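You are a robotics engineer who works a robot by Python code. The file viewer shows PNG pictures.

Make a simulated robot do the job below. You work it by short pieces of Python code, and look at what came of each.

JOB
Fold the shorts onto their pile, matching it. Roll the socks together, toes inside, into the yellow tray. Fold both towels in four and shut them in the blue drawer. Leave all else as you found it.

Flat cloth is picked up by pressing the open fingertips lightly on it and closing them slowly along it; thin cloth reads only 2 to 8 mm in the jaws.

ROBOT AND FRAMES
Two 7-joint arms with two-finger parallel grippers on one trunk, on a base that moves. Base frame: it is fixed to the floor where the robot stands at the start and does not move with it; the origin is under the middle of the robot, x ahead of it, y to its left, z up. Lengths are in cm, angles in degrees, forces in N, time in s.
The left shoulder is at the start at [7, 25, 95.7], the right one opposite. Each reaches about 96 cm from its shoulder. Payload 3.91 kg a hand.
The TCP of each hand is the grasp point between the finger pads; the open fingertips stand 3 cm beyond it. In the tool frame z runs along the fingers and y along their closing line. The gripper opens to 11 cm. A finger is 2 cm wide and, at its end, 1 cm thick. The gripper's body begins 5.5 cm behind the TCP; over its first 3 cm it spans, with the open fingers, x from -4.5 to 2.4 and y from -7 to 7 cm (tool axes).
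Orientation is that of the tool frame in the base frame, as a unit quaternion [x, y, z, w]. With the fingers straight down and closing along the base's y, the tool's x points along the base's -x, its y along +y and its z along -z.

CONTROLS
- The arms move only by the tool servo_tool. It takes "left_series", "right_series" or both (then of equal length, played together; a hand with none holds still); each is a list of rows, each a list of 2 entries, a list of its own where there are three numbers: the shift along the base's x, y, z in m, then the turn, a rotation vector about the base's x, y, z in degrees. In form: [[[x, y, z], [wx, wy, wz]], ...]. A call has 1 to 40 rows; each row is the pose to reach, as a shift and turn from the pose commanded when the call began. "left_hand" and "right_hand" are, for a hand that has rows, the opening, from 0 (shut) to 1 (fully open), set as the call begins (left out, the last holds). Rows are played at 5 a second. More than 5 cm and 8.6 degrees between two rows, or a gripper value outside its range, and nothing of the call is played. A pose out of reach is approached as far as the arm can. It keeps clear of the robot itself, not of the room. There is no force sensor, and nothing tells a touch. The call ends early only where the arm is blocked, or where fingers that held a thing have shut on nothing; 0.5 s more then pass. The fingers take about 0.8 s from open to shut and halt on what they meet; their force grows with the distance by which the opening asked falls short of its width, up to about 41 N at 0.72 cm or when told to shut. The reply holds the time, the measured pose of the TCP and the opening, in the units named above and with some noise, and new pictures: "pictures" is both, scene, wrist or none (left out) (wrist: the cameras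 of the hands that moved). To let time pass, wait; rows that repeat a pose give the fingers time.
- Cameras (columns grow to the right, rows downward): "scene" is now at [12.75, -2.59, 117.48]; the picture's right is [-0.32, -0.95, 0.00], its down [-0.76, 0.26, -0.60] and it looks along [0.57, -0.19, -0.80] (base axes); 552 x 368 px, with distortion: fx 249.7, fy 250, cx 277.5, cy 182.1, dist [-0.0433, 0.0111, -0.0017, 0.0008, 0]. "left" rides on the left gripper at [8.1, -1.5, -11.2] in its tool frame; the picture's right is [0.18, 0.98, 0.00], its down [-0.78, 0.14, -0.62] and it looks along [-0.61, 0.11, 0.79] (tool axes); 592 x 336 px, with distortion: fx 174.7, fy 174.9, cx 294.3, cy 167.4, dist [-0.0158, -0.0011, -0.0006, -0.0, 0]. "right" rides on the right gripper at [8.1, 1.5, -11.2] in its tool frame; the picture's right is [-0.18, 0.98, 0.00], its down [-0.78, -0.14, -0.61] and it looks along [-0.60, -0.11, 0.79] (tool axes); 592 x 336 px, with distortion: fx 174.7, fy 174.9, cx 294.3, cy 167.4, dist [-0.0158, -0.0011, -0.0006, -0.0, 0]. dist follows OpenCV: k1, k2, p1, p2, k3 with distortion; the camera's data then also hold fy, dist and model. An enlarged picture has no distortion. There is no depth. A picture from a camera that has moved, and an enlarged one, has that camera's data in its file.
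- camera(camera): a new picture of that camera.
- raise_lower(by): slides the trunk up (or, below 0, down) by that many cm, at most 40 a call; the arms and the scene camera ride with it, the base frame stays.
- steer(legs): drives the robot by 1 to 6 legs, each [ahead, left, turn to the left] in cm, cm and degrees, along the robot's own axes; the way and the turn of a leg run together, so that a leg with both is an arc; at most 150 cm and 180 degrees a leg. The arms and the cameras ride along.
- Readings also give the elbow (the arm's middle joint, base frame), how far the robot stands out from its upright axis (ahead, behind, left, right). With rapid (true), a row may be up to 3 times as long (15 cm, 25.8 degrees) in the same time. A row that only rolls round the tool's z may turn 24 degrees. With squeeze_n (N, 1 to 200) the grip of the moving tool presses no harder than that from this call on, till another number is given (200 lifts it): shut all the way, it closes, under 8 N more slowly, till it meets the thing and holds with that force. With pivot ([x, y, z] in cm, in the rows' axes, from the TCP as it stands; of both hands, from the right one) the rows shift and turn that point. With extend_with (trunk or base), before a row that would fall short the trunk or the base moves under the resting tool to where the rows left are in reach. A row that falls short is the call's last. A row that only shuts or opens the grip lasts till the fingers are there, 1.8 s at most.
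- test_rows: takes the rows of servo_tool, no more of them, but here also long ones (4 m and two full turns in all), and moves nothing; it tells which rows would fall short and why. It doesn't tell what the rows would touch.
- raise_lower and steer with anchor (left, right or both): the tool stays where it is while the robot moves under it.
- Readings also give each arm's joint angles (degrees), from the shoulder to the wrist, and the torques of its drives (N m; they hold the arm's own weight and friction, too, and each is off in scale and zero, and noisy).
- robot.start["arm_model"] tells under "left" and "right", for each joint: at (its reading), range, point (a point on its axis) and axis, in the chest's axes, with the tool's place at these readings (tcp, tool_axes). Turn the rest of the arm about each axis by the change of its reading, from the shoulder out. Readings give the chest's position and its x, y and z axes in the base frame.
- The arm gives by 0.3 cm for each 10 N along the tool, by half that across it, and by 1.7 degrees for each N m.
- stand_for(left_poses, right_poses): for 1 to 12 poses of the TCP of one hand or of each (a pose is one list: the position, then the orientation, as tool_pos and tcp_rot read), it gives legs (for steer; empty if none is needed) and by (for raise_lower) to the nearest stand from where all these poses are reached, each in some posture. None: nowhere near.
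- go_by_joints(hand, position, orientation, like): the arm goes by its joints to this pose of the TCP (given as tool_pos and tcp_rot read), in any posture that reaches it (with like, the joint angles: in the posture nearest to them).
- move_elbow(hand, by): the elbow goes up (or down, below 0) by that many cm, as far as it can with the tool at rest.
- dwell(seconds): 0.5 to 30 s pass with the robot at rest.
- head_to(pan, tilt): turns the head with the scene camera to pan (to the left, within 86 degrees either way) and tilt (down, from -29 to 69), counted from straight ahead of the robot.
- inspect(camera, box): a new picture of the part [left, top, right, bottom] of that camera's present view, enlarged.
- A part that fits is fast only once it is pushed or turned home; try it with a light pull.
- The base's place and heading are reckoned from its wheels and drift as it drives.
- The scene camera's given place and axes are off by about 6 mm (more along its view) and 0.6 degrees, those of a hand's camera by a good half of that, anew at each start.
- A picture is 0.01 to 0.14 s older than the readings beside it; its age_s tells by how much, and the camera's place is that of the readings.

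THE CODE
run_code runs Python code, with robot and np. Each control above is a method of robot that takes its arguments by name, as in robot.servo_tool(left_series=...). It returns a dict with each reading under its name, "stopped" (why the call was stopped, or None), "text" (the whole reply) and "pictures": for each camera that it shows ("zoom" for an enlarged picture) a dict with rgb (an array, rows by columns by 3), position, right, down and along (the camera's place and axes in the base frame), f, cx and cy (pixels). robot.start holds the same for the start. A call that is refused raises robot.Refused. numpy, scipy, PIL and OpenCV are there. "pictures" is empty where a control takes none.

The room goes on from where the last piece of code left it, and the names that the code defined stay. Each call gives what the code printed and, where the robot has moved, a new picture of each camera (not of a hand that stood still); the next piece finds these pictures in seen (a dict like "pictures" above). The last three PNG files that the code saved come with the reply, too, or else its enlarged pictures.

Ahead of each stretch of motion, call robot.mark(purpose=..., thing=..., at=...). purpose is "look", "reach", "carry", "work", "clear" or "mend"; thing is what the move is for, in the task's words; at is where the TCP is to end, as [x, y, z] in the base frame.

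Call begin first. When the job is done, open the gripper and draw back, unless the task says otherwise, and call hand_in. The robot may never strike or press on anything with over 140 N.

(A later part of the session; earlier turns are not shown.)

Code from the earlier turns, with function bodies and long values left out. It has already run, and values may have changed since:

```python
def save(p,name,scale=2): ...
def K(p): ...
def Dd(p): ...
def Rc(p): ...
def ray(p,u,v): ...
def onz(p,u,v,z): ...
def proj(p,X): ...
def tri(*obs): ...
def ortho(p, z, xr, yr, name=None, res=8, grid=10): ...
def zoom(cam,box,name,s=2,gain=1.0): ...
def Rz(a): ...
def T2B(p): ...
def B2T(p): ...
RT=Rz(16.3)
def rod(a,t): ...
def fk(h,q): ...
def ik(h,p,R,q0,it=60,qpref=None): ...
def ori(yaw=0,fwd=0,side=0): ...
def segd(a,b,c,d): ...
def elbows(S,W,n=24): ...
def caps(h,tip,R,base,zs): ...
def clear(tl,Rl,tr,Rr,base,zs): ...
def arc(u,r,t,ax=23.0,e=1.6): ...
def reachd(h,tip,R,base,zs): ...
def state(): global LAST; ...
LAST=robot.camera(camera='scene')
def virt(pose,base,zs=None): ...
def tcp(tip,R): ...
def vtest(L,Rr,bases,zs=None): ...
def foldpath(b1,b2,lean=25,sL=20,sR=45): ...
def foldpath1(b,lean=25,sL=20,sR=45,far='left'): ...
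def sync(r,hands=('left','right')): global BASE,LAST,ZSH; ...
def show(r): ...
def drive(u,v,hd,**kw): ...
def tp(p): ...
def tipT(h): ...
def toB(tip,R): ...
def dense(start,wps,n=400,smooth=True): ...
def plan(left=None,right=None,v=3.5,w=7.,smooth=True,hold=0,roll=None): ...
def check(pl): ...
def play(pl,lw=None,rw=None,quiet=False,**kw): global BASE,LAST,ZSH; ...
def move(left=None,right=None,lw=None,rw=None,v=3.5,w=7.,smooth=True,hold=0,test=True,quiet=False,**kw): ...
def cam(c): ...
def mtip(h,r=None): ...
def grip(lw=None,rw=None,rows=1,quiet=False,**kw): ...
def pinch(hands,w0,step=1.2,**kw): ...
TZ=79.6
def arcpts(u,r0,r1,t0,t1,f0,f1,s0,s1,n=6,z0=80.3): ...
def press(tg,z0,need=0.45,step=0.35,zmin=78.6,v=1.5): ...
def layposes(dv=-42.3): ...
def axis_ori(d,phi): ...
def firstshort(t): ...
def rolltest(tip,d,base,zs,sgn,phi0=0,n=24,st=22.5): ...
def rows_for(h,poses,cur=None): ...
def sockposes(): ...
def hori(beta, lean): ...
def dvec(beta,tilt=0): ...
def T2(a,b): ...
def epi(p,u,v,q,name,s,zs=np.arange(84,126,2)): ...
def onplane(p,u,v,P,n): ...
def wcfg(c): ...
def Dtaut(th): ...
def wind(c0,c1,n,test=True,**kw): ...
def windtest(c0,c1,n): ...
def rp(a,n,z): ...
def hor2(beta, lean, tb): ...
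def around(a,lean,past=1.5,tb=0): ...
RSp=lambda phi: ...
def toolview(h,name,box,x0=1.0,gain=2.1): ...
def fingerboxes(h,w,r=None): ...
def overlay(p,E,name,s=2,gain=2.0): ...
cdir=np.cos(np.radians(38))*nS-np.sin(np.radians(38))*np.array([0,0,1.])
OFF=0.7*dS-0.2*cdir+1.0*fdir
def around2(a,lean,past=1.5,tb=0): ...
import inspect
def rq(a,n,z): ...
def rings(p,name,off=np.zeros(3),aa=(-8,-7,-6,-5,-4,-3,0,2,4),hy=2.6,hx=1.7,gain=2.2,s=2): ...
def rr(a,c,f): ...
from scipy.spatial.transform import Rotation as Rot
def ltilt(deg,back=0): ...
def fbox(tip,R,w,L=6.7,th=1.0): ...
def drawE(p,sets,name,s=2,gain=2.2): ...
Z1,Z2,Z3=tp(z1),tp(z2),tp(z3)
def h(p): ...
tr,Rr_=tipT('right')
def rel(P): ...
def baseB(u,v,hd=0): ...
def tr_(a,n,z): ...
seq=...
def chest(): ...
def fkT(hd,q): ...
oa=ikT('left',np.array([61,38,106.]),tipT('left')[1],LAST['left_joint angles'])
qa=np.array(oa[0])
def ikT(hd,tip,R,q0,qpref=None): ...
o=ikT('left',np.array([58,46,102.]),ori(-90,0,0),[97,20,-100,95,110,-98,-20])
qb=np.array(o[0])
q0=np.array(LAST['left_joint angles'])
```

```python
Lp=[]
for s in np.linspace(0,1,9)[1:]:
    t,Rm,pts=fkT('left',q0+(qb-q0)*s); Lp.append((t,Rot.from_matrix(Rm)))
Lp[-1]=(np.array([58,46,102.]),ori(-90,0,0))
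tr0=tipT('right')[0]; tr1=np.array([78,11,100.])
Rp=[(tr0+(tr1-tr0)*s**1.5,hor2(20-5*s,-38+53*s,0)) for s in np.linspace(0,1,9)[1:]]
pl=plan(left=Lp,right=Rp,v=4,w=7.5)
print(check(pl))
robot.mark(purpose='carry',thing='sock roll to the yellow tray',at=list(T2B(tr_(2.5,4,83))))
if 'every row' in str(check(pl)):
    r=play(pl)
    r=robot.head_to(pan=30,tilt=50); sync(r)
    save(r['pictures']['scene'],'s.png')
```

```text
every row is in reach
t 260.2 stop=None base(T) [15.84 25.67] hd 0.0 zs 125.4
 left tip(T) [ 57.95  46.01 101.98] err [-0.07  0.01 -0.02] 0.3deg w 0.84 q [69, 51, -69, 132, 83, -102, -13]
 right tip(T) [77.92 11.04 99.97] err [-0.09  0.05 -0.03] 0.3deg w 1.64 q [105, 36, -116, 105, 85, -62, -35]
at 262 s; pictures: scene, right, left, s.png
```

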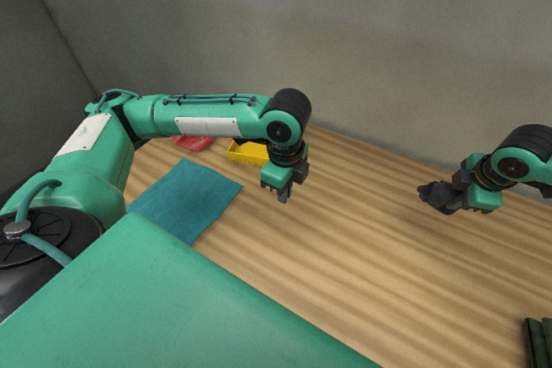

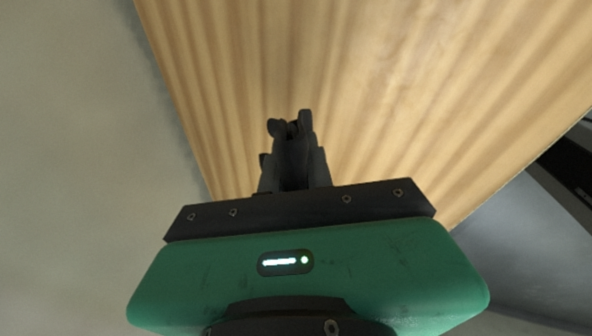

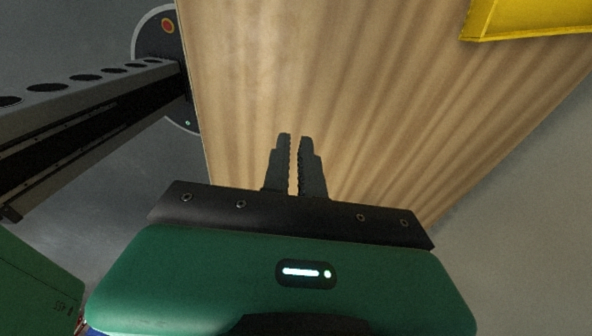

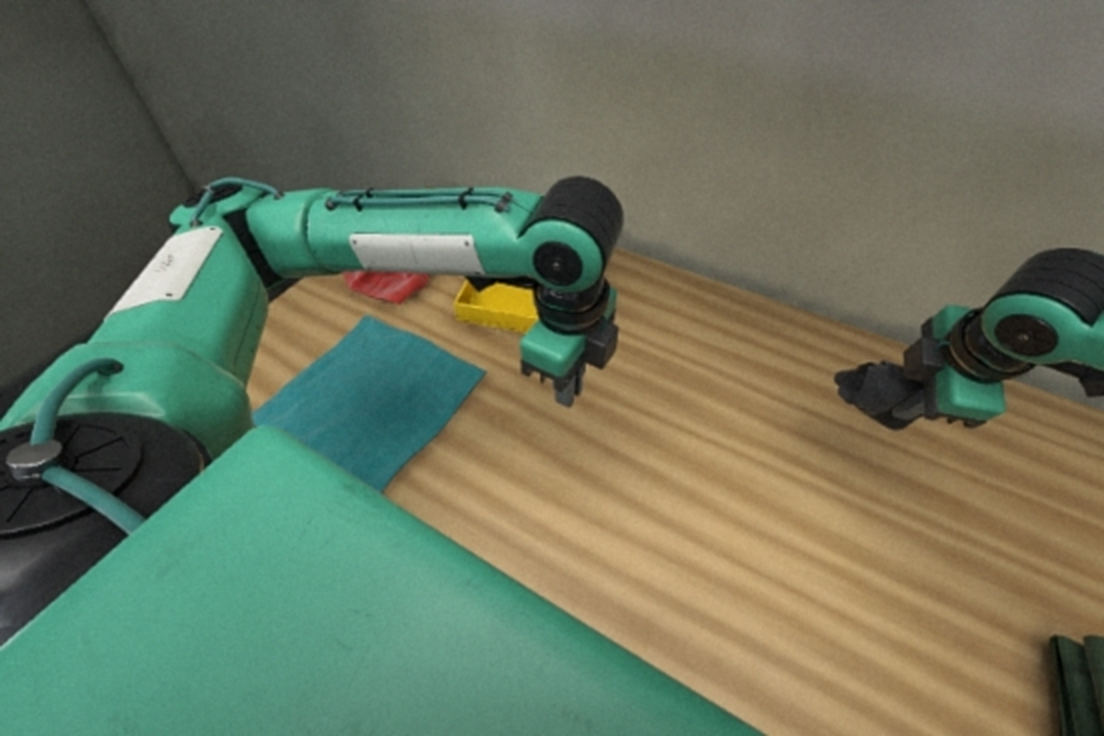

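```python
ps=cam('scene')
for p in [(100,30),(185,172)]:
    print(onplane(ps,*h(p),np.array([117,0,0.]),np.array([1.,0,0])))
for p in [(300,278),(270,303)]:
    print('table end',onz(ps,*h(p),TZ))
for p in [(20,390),(60,355)]:
    print('floor/wall',onz(ps,*h(p),0))
for p in [(366,316),(487,372),(254,413),(384,491)]:
    print('teal',onz(ps,*h(p),TZ))
print(LAST['stands out'], LAST['left_elbow'], B2T(np.array(LAST['left_elbow'])))
```

```text
[117.   260.12  94.76]
[117.   259.87  43.  ]
table end [ 70.97 116.78  79.6 ]
table end [ 62.58 116.15  79.6 ]
floor/wall [ 21.   263.33   0.  ]
floor/wall [ 38.61 268.36   0.  ]
teal [69.53 96.46 79.6 ]
teal [69.79 67.96 79.6 ]
teal [43.08 96.75 79.6 ]
teal [43.58 68.25 79.6 ]
[66.0, 29.0, 63.0, 55.0] [23.08, 91.09, 116.59] [ 47.72  80.95 116.59]
at 264 s; pictures: none, as the robot has not moved
```

```python
r=drive(13,81,0)
r=robot.head_to(pan=0,tilt=56); sync(r)
ps=tp(r['pictures']['scene']); save(ps,'s.png')
ortho(ps,TZ,(35,120),(45,125),'o.png',res=10,grid=10)
print(tipT('left')[0],tipT('right')[0])
```

```text
t 267.1 stop=None base(T) [12.91 81.51] hd 0.7 zs 125.4
 left tip(T) [ 54.69 101.9  102.01] err [0. 0. 0.] 0.0deg w 0.84 q [69, 51, -68, 132, 83, -102, -13]
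 right tip(T) [ 75.09  67.16 100.04] err [0. 0. 0.] 0.0deg w 1.64 q [105, 36, -116, 105, 85, -62, -35]
[ 54.69 101.8  102.01] [ 75.11  67.07 100.03]
at 269 s; pictures: scene, right, left, s.png, o.png
```

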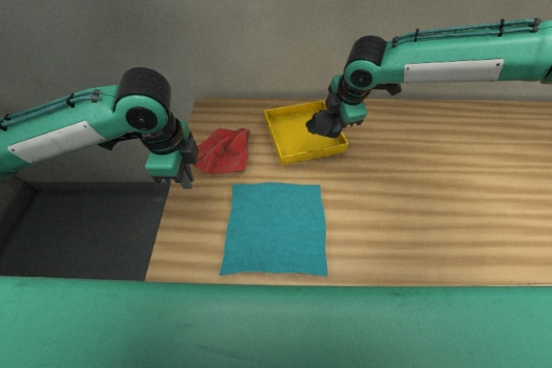

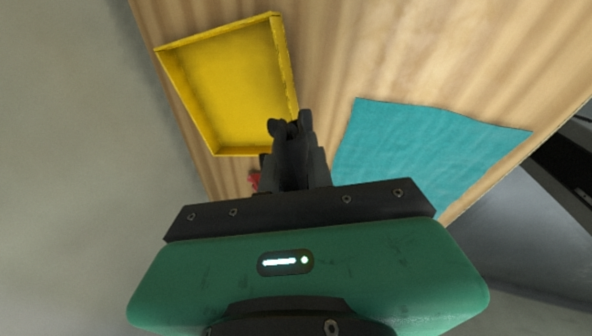

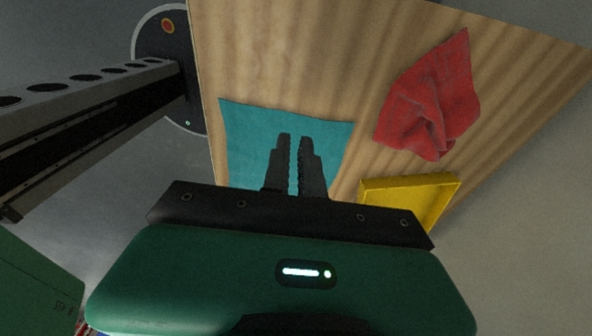

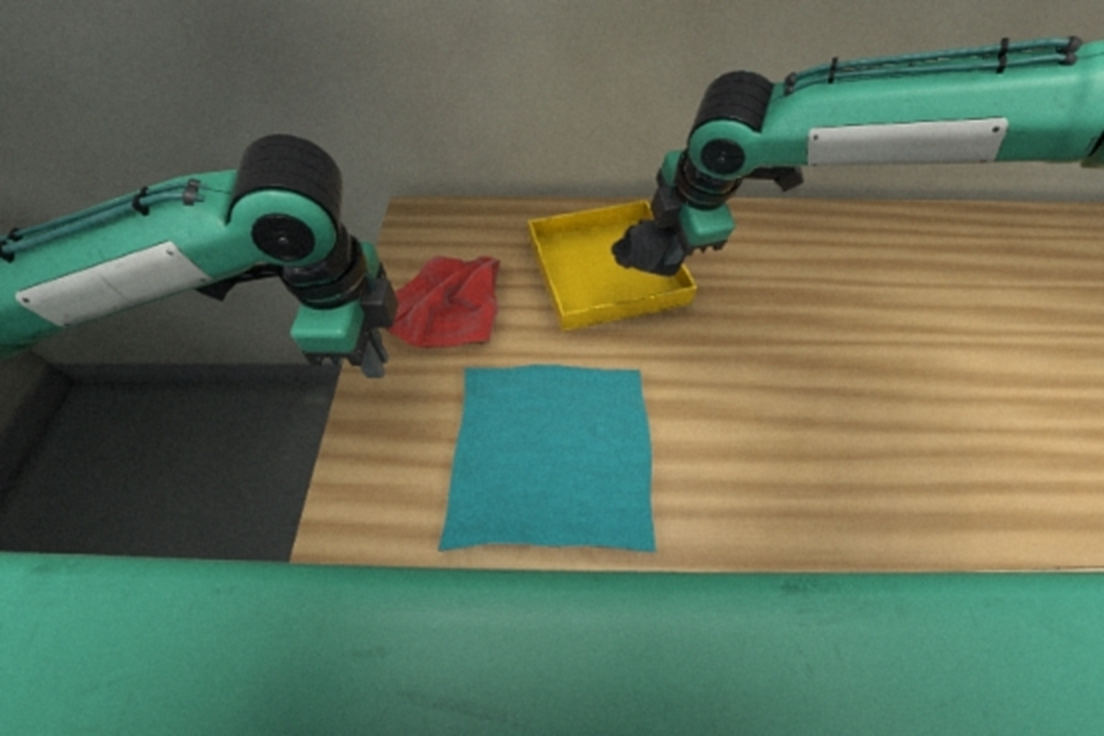

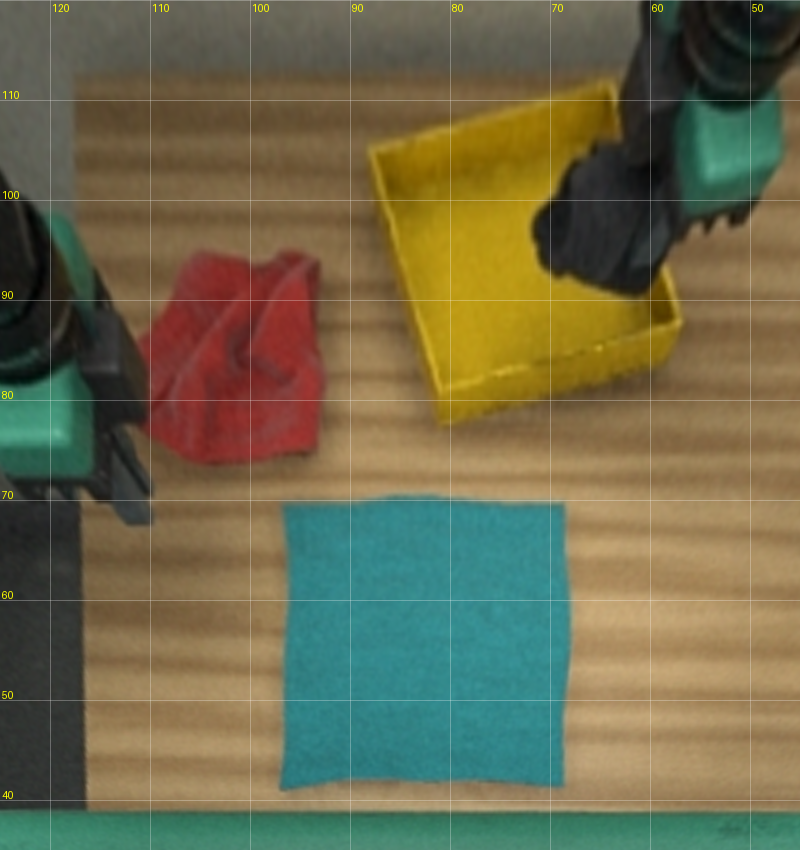

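```python
zt=tp(zoom('scene',[255,85,375,175],'zt.png',s=2,gain=1.4))
zr=tp(zoom('right',[140,0,340,170],'zr.png',s=2,gain=1.4))
zl=tp(zoom('left',[340,10,520,240],'zl.png',s=2,gain=1.6))
```

```text
at 269 s; pictures: zt.png, zr.png, zl.png
```

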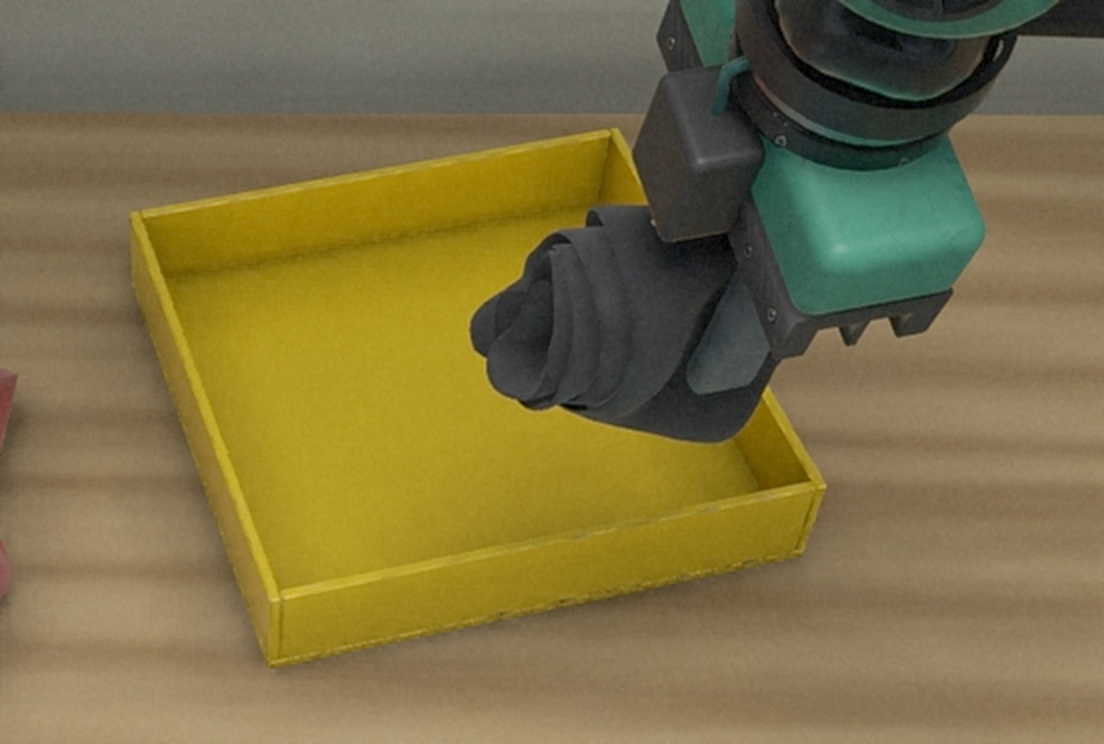

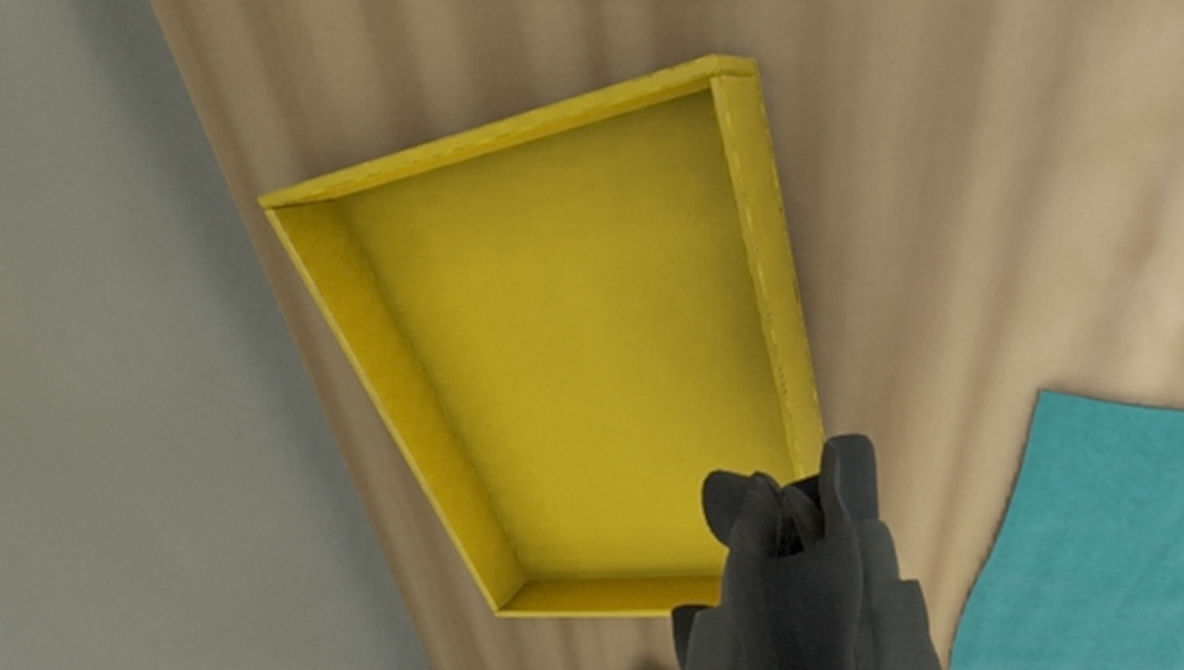

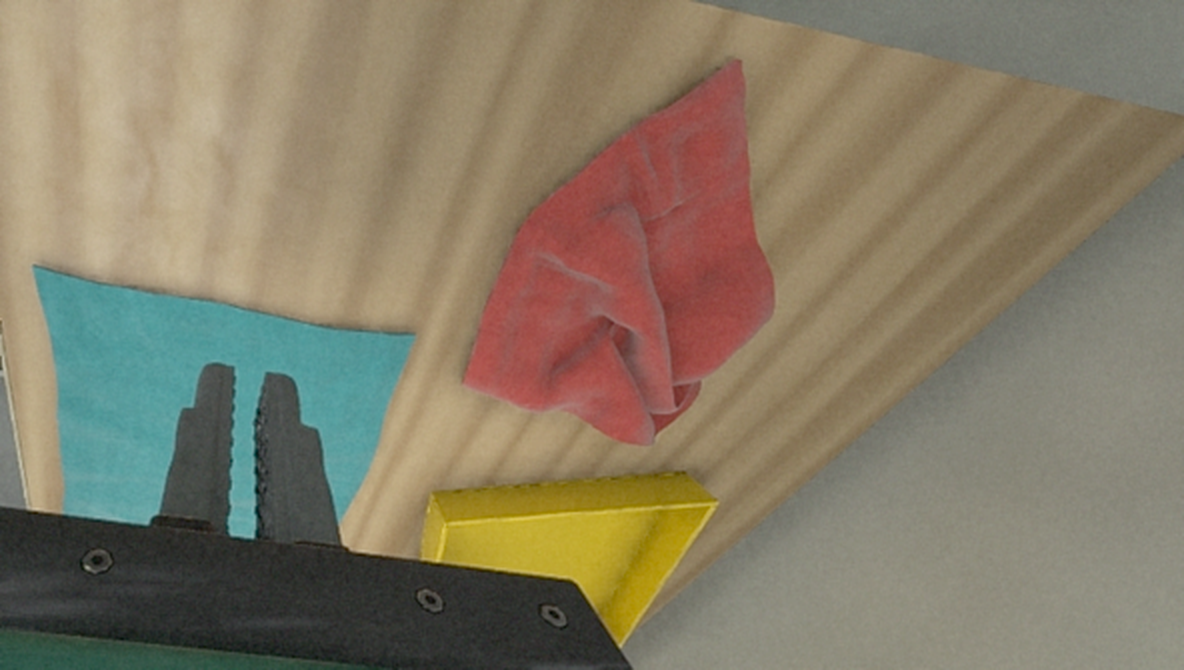

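```python
C={}
for name,obs in {'FR':[(zt,617,128),(zr,259,199)],'NR':[(zt,826,485),(zr,712,60)],'FL':[(zt,131,213),(zr,496,615),(zl,718,501)],'NL':[(zt,272,600),(zl,445,524)],'NRb':[(zt,803,555),(zr,757,59)],'NLb':[(zt,270,667),(zl,430,491)]}.items():
    o=tri(*[(p,*h((a,b))) for p,a,b in obs]); print(name,o); C[name]=o[0]
for name,p in [('FR',(259,199)),('NR',(712,60)),('FL',(496,615))]:
    print(name,'right cam z=84.0',onz(zr,*h(p),84.0))
print('right cam bottom',onz(zr,*h((757,59)),TZ))
```

```text
FR (array([106.18,  64.84,  83.75]), [0.15, 0.15])
NR (array([83.65, 58.2 , 83.88]), [0.03, 0.03])
FL (array([100.43,  87.98,  83.52]), [0.33, 0.56, 0.69])
NL (array([77.59, 81.  , 83.77]), [0.21, 0.21])
NRb (array([83.45, 58.13, 79.64]), [0.12, 0.12])
NLb (array([77.63, 81.03, 79.19]), [0.11, 0.11])
FR right cam z=84.0 [105.68  64.73  84.  ]
NR right cam z=84.0 [83.58 58.17 84.  ]
FL right cam z=84.0 [99.22 87.13 84.  ]
right cam bottom [83.39 58.03 79.6 ]
at 269 s; pictures: none, as the robot has not moved
```

```python
bt=15.5; dT=dvec(bt); nT=np.array([np.cos(np.radians(bt)),np.sin(np.radians(bt)),0]); CT=np.array([91.8,72.9,0])
robot.mark(purpose='carry',thing='sock roll into the yellow tray',at=list(T2B(tr_(2.5,4,83))))
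r=move(right=[(tr_(2.5,-6,97),hor2(bt,15,0)),(tr_(2.5,-3,92),hor2(bt,15,0)),(tr_(2.5,-2.5,88.5),hor2(bt,15,0))],v=3)
zt=tp(zoom('scene',[260,90,365,170],'zt.png',s=2,gain=1.5))
zr=tp(zoom('right',[190,50,400,200],'zr.png',s=2,gain=1.6))
zl=tp(zoom('left',[340,140,500,250],'zl.png',s=2,gain=1.6))
```

```text
t 270.8 stop=None base(T) [12.91 81.51] hd 0.7 zs 125.3
 left tip(T) [ 54.67 101.84 102.  ] err [-0.02  0.04 -0.01] 0.0deg w 0.84 q [69, 51, -68, 132, 83, -102, -13]
 right tip(T) [90.   69.81 88.46] err [-0.07 -0.01 -0.04] 0.3deg w 1.64 q [89, 19, -115, 65, 91, -54, -56]
at 271 s; pictures: scene, right, zt.png, zr.png, zl.png
```

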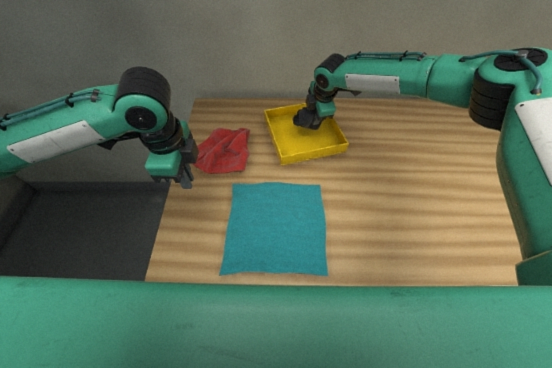

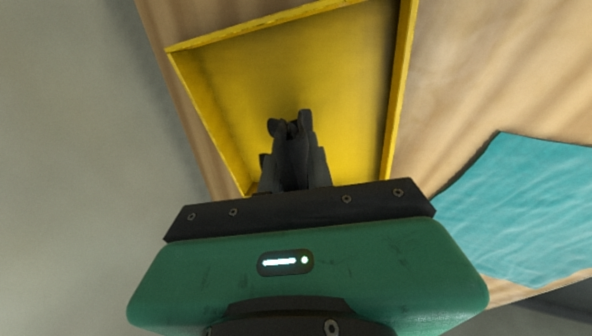

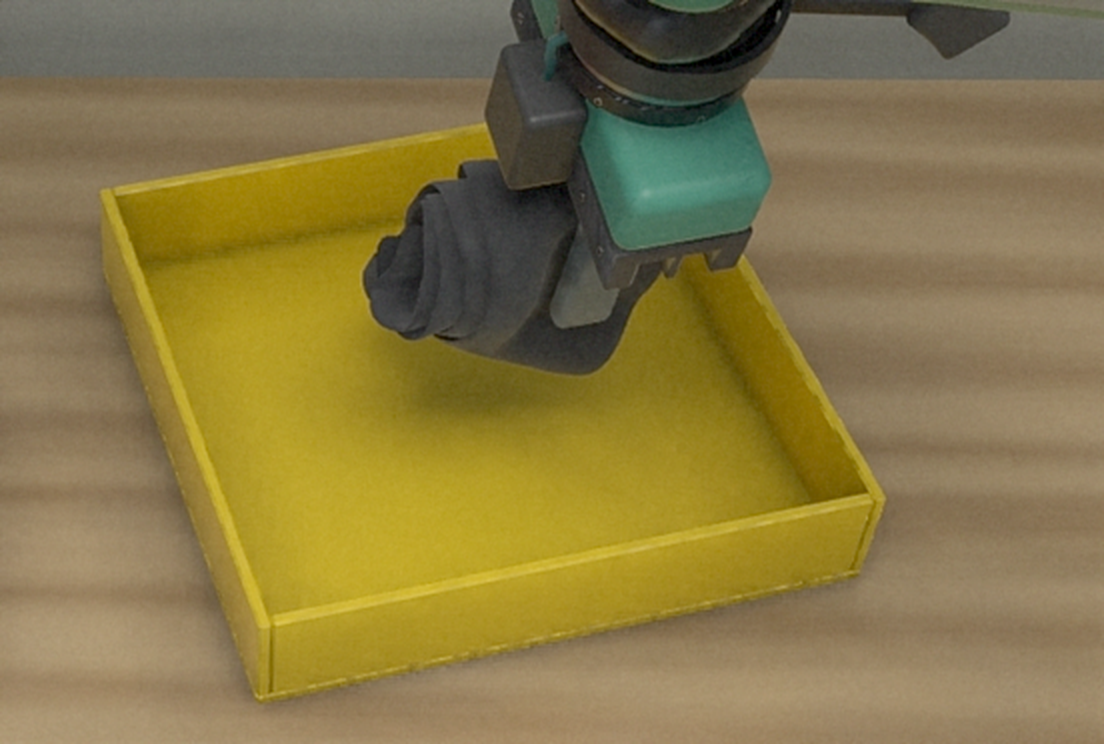

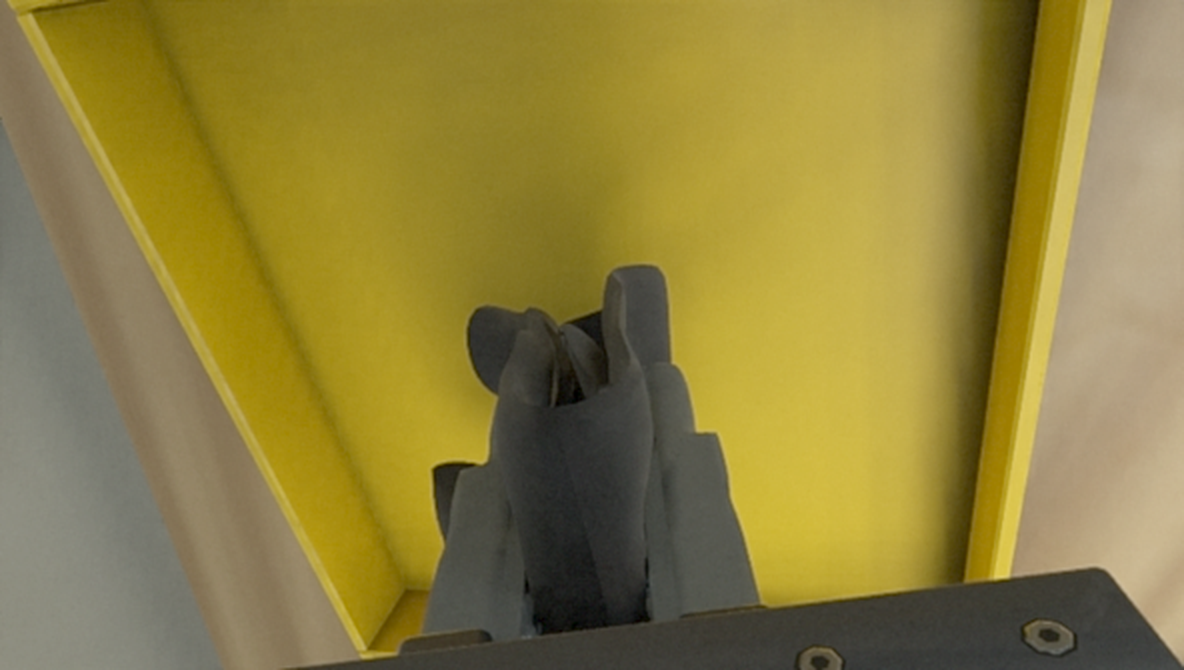

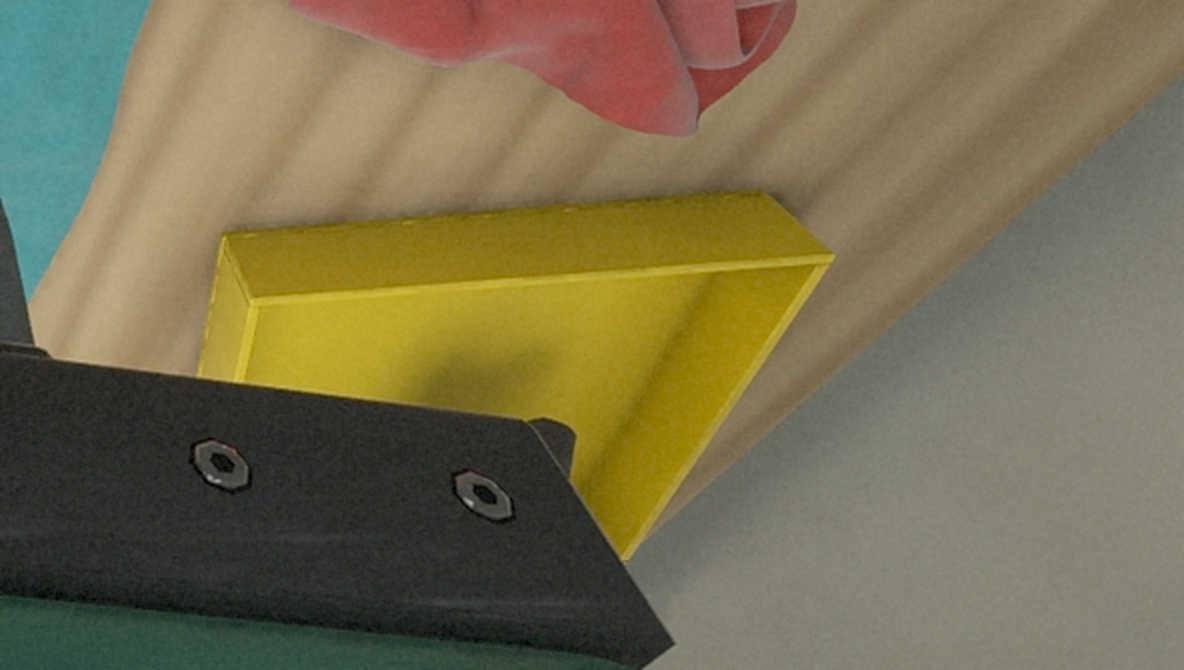

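```python
def relH(P,tip,R):
    d=R.inv().apply(P-tip); return np.round(d,1)   # x (front +), y (far side +?), z (beyond tips)
print(np.round(Rr_.as_matrix(),2), cdir)
for a,b in [((842,103),(470,295)),((889,431),(365,470)),((690,35),(670,220))]:
    Z2b=dict(Z2); Z2b['position']=Z2['position']+OFF
    o=tri((Z2b,*h(a)),(Z3,*h(b))); print(o[1], relH(o[0],tr,Rr_))
t2,R2=tipT('right')
for b in [(480,320),(440,470)]:
    o=tri((zl,*h((565,430))),(zr,*h(b))); print(o, relH(o[0],t2,R2))
```

```text
[[ 0.34 -0.74 -0.58]
 [-0.94 -0.27 -0.21]
 [ 0.    0.62 -0.79]] [ 0.74  0.27 -0.62]
[0.55, 0.55] [ 0.3 -2.6  5.5]
[0.7, 0.7] [-3.1 -6.7  3.6]
[0.14, 0.14] [1.5 1.2 4.2]
(array([96.97, 73.32, 81.72]), [2.08, 2.08]) [-1.5 -5.6  8.5]
(array([95.77, 76.01, 84.35]), [0.4, 0.4]) [-4.4 -5.8  5.9]
at 271 s; pictures: none, as the robot has not moved
```

```python
for nm,sq in {
 'back-20':[(tr_(2.5,-4,88),hor2(bt,-20,0))],
 'back-30':[(tr_(2.5,-5,88),hor2(bt,-30,0))],
 'back-38':[(tr_(2.5,-6,88),hor2(bt,-38,0))],
 'back-30b':[(tr_(2.5,-5,88),hor2(bt,-30,0)),(tr_(2.5,-1,85),hor2(bt,-25,0)),(tr_(2.5,1,84),hor2(bt,0,0)),(tr_(2.5,1,83),hor2(bt,45,0))],
 'wall15':[(tr_(2.5,3,87.3),hor2(bt,15,0)),(tr_(2.5,7,87.3),hor2(bt,15,0))],
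 'wall10':[(tr_(2.5,3,87.3),hor2(bt,10,0)),(tr_(2.5,7,87.3),hor2(bt,10,0))],
 }.items():
    print(nm,check(plan(right=sq)))
```

```text
back-20 right hand would fall short: row 7 (row 7: the arm is stretched; short by 0.3 cm and 5.0 degrees; no clear posture reaches the last pose from here; it does with the base 10.0 cm ahead and 0.0 to the left; it does with the tool turned by [16.0, -25.0, 0.0] degrees about the base axes; with extend_with the robot looks for a place from which the rows are in reach)
back-30 right hand would fall short: row 6, 7, 8 (row 6: the arm is stretched; short by 0.2 cm and 5.0 degrees; no clear posture reaches the last pose from here; it does with the base 10.0 cm ahead and 0.0 to the left and the trunk moved by -15.0; with extend_with the robot looks for a place from which the rows are in reach)
back-38 right hand would fall short: row 6, 7, 8, 9 (row 6: the arm is stretched; short by 0.1 cm and 5.0 degrees; no clear posture reaches the last pose from here; it does with the base 20.0 cm ahead and 0.0 to the left; with extend_with the robot looks for a place from which the rows are in reach)
back-30b right hand would fall short: row 6, 7, 8, 9, 10, 11 (row 6: the arm is stretched; short by 0.4 cm and 7.0 degrees; another posture of the arm reaches the last pose; with extend_with the robot looks for a place from which the rows are in reach)
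wall15 every row is in reach
wall10 right hand would fall short: row 4 (row 4: the arm is stretched; short by 1.7 cm and 0.0 degrees; the last pose is in reach with the trunk moved by -15.0 cm; with extend_with the robot looks for a place from which the rows are in reach)
at 271 s; pictures: scene
```

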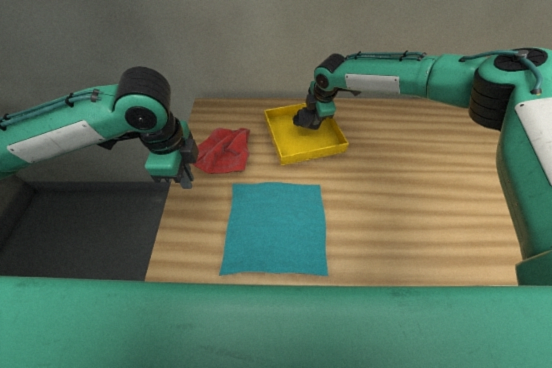

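```python
b2=bt-90
sq1=[(tr_(0.5,-2.5,90.5),hor2(bt-45,-10,0)),(tr_(-1.5,-2.5,90),hor2(b2,-35,0)),(tr_(-1.2,-2.5,88.3),hor2(b2,-35,0))]
sq2=[(tr_(1.0,-2.5,86.0),hor2(b2,-35,0)),(tr_(4,-2.5,84.0),hor2(b2,-25,0)),(tr_(5.8,-2.5,84.2),hor2(b2,10,0)),(tr_(6.3,-2.5,83.1),hor2(b2,50,0))]
sq3=[(tr_(6.3-8*0.77,-2.5,83.1+8*0.64),hor2(b2,50,0))]
print(np.round(hor2(b2,-35,0).as_matrix(),2))
print(check(plan(right=sq1)))
print(check(plan(right=sq1+sq2+sq3,v=4.5,w=8.4)))
```

```text
[[-0.96 -0.22 -0.15]
 [-0.27  0.79  0.55]
 [ 0.    0.57 -0.82]]
every row is in reach
every row is in reach
at 271 s; pictures: scene
```

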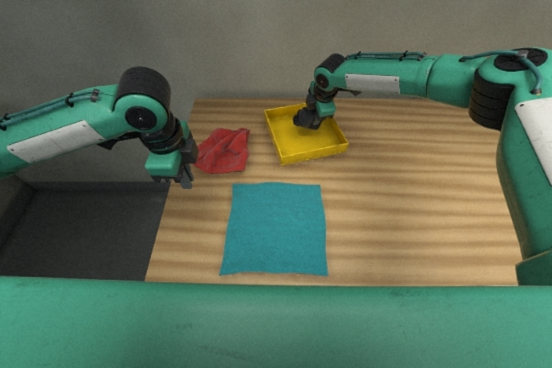

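```python
r=move(right=sq1,v=3,w=7.5)
zt=tp(zoom('scene',[265,90,355,165],'zt.png',s=2,gain=1.6))
zr=tp(zoom('right',[190,50,400,200],'zr.png',s=2,gain=1.6))
```

```text
t 275.9 stop=None base(T) [12.91 81.51] hd 0.7 zs 125.5
 left tip(T) [ 54.69 101.84 102.  ] err [ 0.    0.04 -0.01] 0.0deg w 0.84 q [69, 51, -69, 132, 83, -102, -13]
 right tip(T) [89.01 73.46 88.31] err [-0.05  0.07  0.01] 0.2deg w 1.60 q [77, 13, -95, 34, 126, -74, -3]
at 276 s; pictures: scene, right, zt.png, zr.png
```

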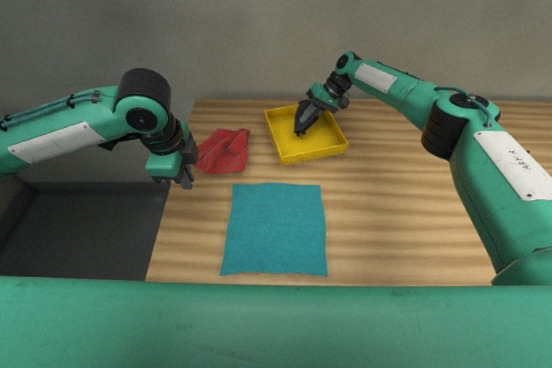

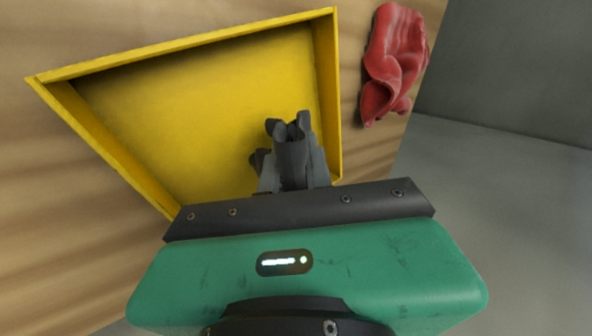

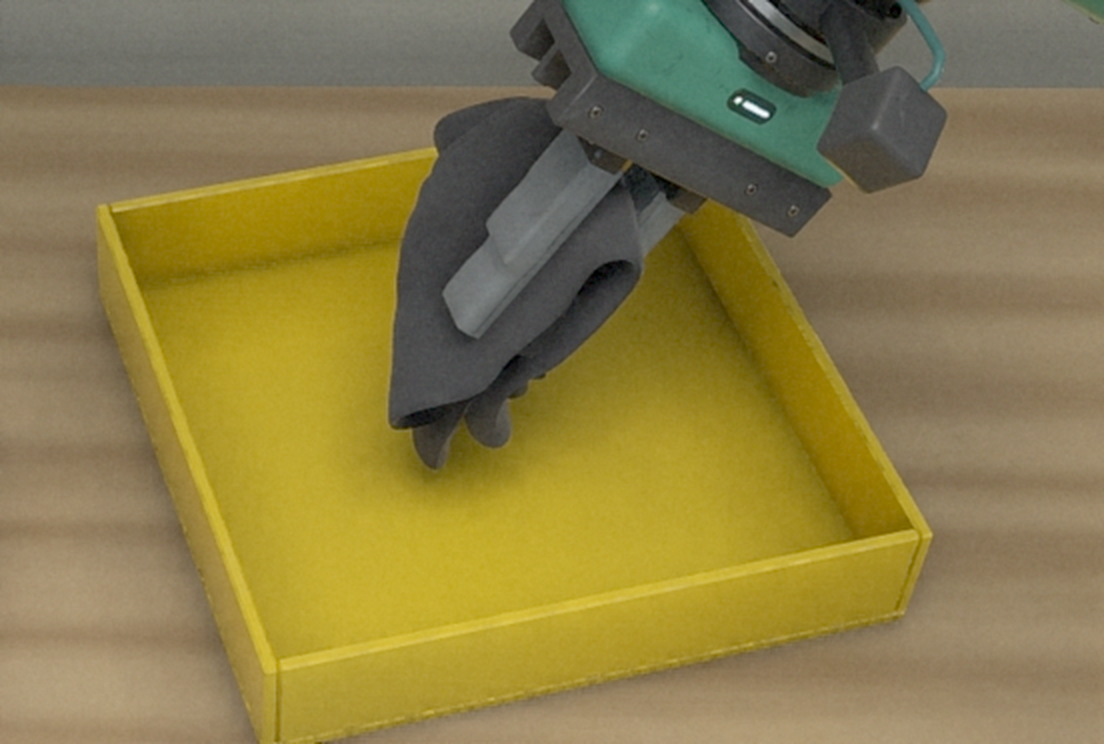

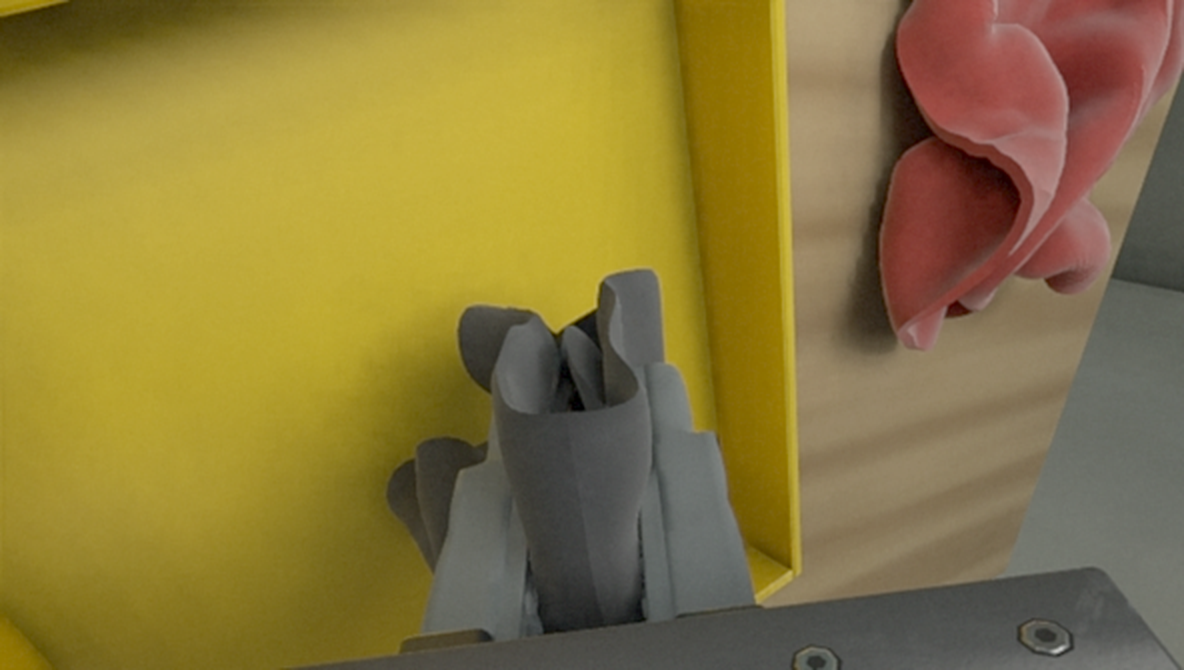

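```python
r=move(right=[(tr_(0.8,-2.5,86.2),hor2(b2,-35,0)),(tr_(3.8,-2.5,84.0),hor2(b2,-28,0))],v=1.2,w=5)
zt=tp(zoom('scene',[265,90,355,165],'zt.png',s=2,gain=1.6))
zr=tp(zoom('right',[190,50,400,200],'zr.png',s=2,gain=1.6))
zl=tp(zoom('left',[340,140,500,250],'zl.png',s=2,gain=1.6))
```

```text
t 280.3 stop=None base(T) [12.91 81.51] hd 0.7 zs 125.5
 left tip(T) [ 54.69 101.83 102.01] err [-0.    0.02  0.  ] 0.0deg w 0.84 q [69, 51, -69, 132, 83, -102, -13]
 right tip(T) [90.32 68.59 83.99] err [-0.08  0.02 -0.01] 0.2deg w 1.60 q [75, 11, -96, 25, 121, -75, -8]
at 281 s; pictures: scene, right, zt.png, zr.png, zl.png
```

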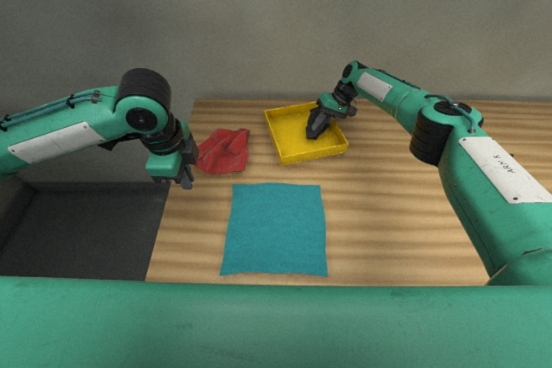

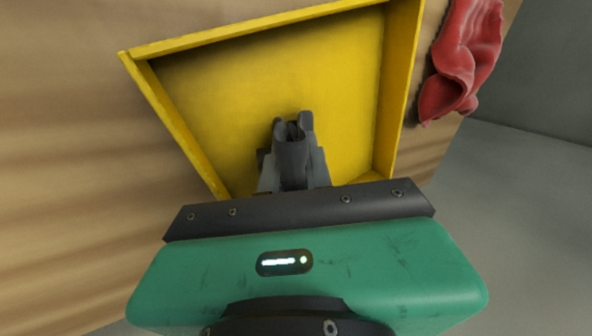

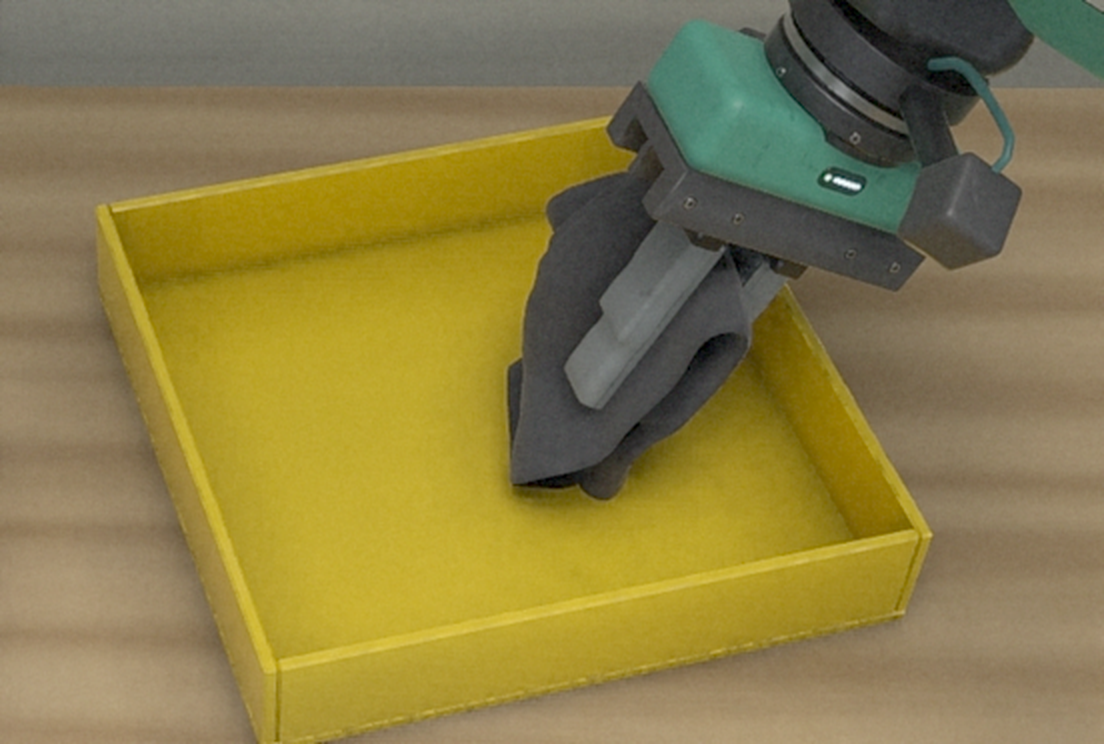

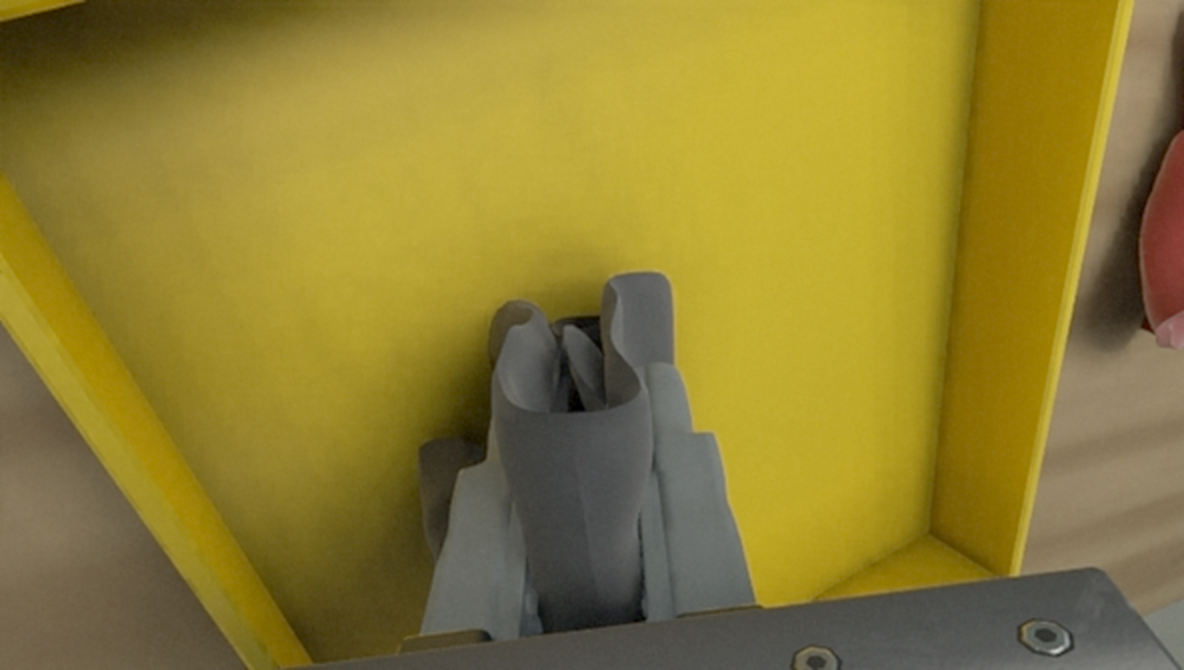

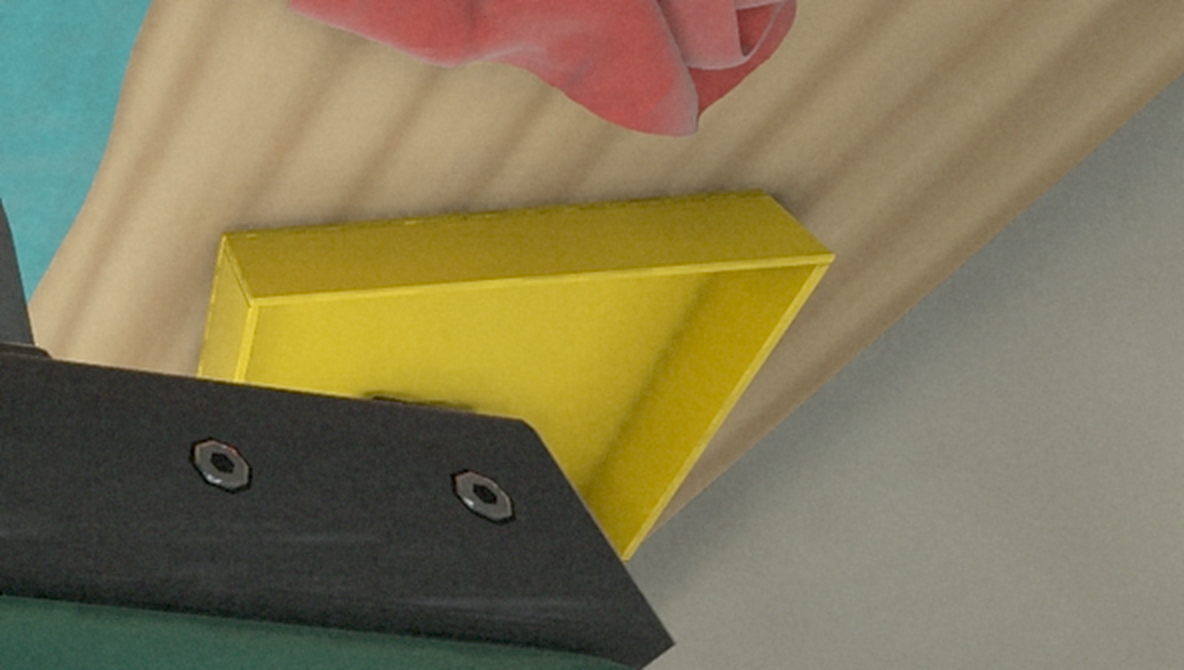

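```python
robot.mark(purpose='work',thing='sock roll: roll it over its cuffs',at=list(T2B(tr_(6.3,-2.5,82.9))))
pl=plan(right=[(tr_(5.2,-2.6,83.3),hor2(b2,-10,0)),(tr_(6.2,-2.6,83.3),hor2(b2,20,0)),(tr_(6.3,-2.5,82.9),hor2(b2,50,0))],v=1.2,w=6.5)
print(check(pl))
if 'every row' in str(check(pl)): r=play(pl)
zt=tp(zoom('scene',[265,90,355,165],'zt.png',s=2,gain=1.6))
zr=tp(zoom('right',[190,50,400,200],'zr.png',s=2,gain=1.6))
```

```text
every row is in reach
t 283.9 stop=None base(T) [12.91 81.51] hd 0.7 zs 125.4
 left tip(T) [ 54.69 101.85 102.  ] err [ 0.    0.05 -0.01] 0.0deg w 0.84 q [69, 51, -68, 132, 83, -102, -13]
 right tip(T) [91.06 66.25 82.86] err [-0.01  0.1  -0.05] 0.4deg w 1.56 q [72, -12, -123, 19, 65, -85, 29]
at 284 s; pictures: scene, right, zt.png, zr.png
```

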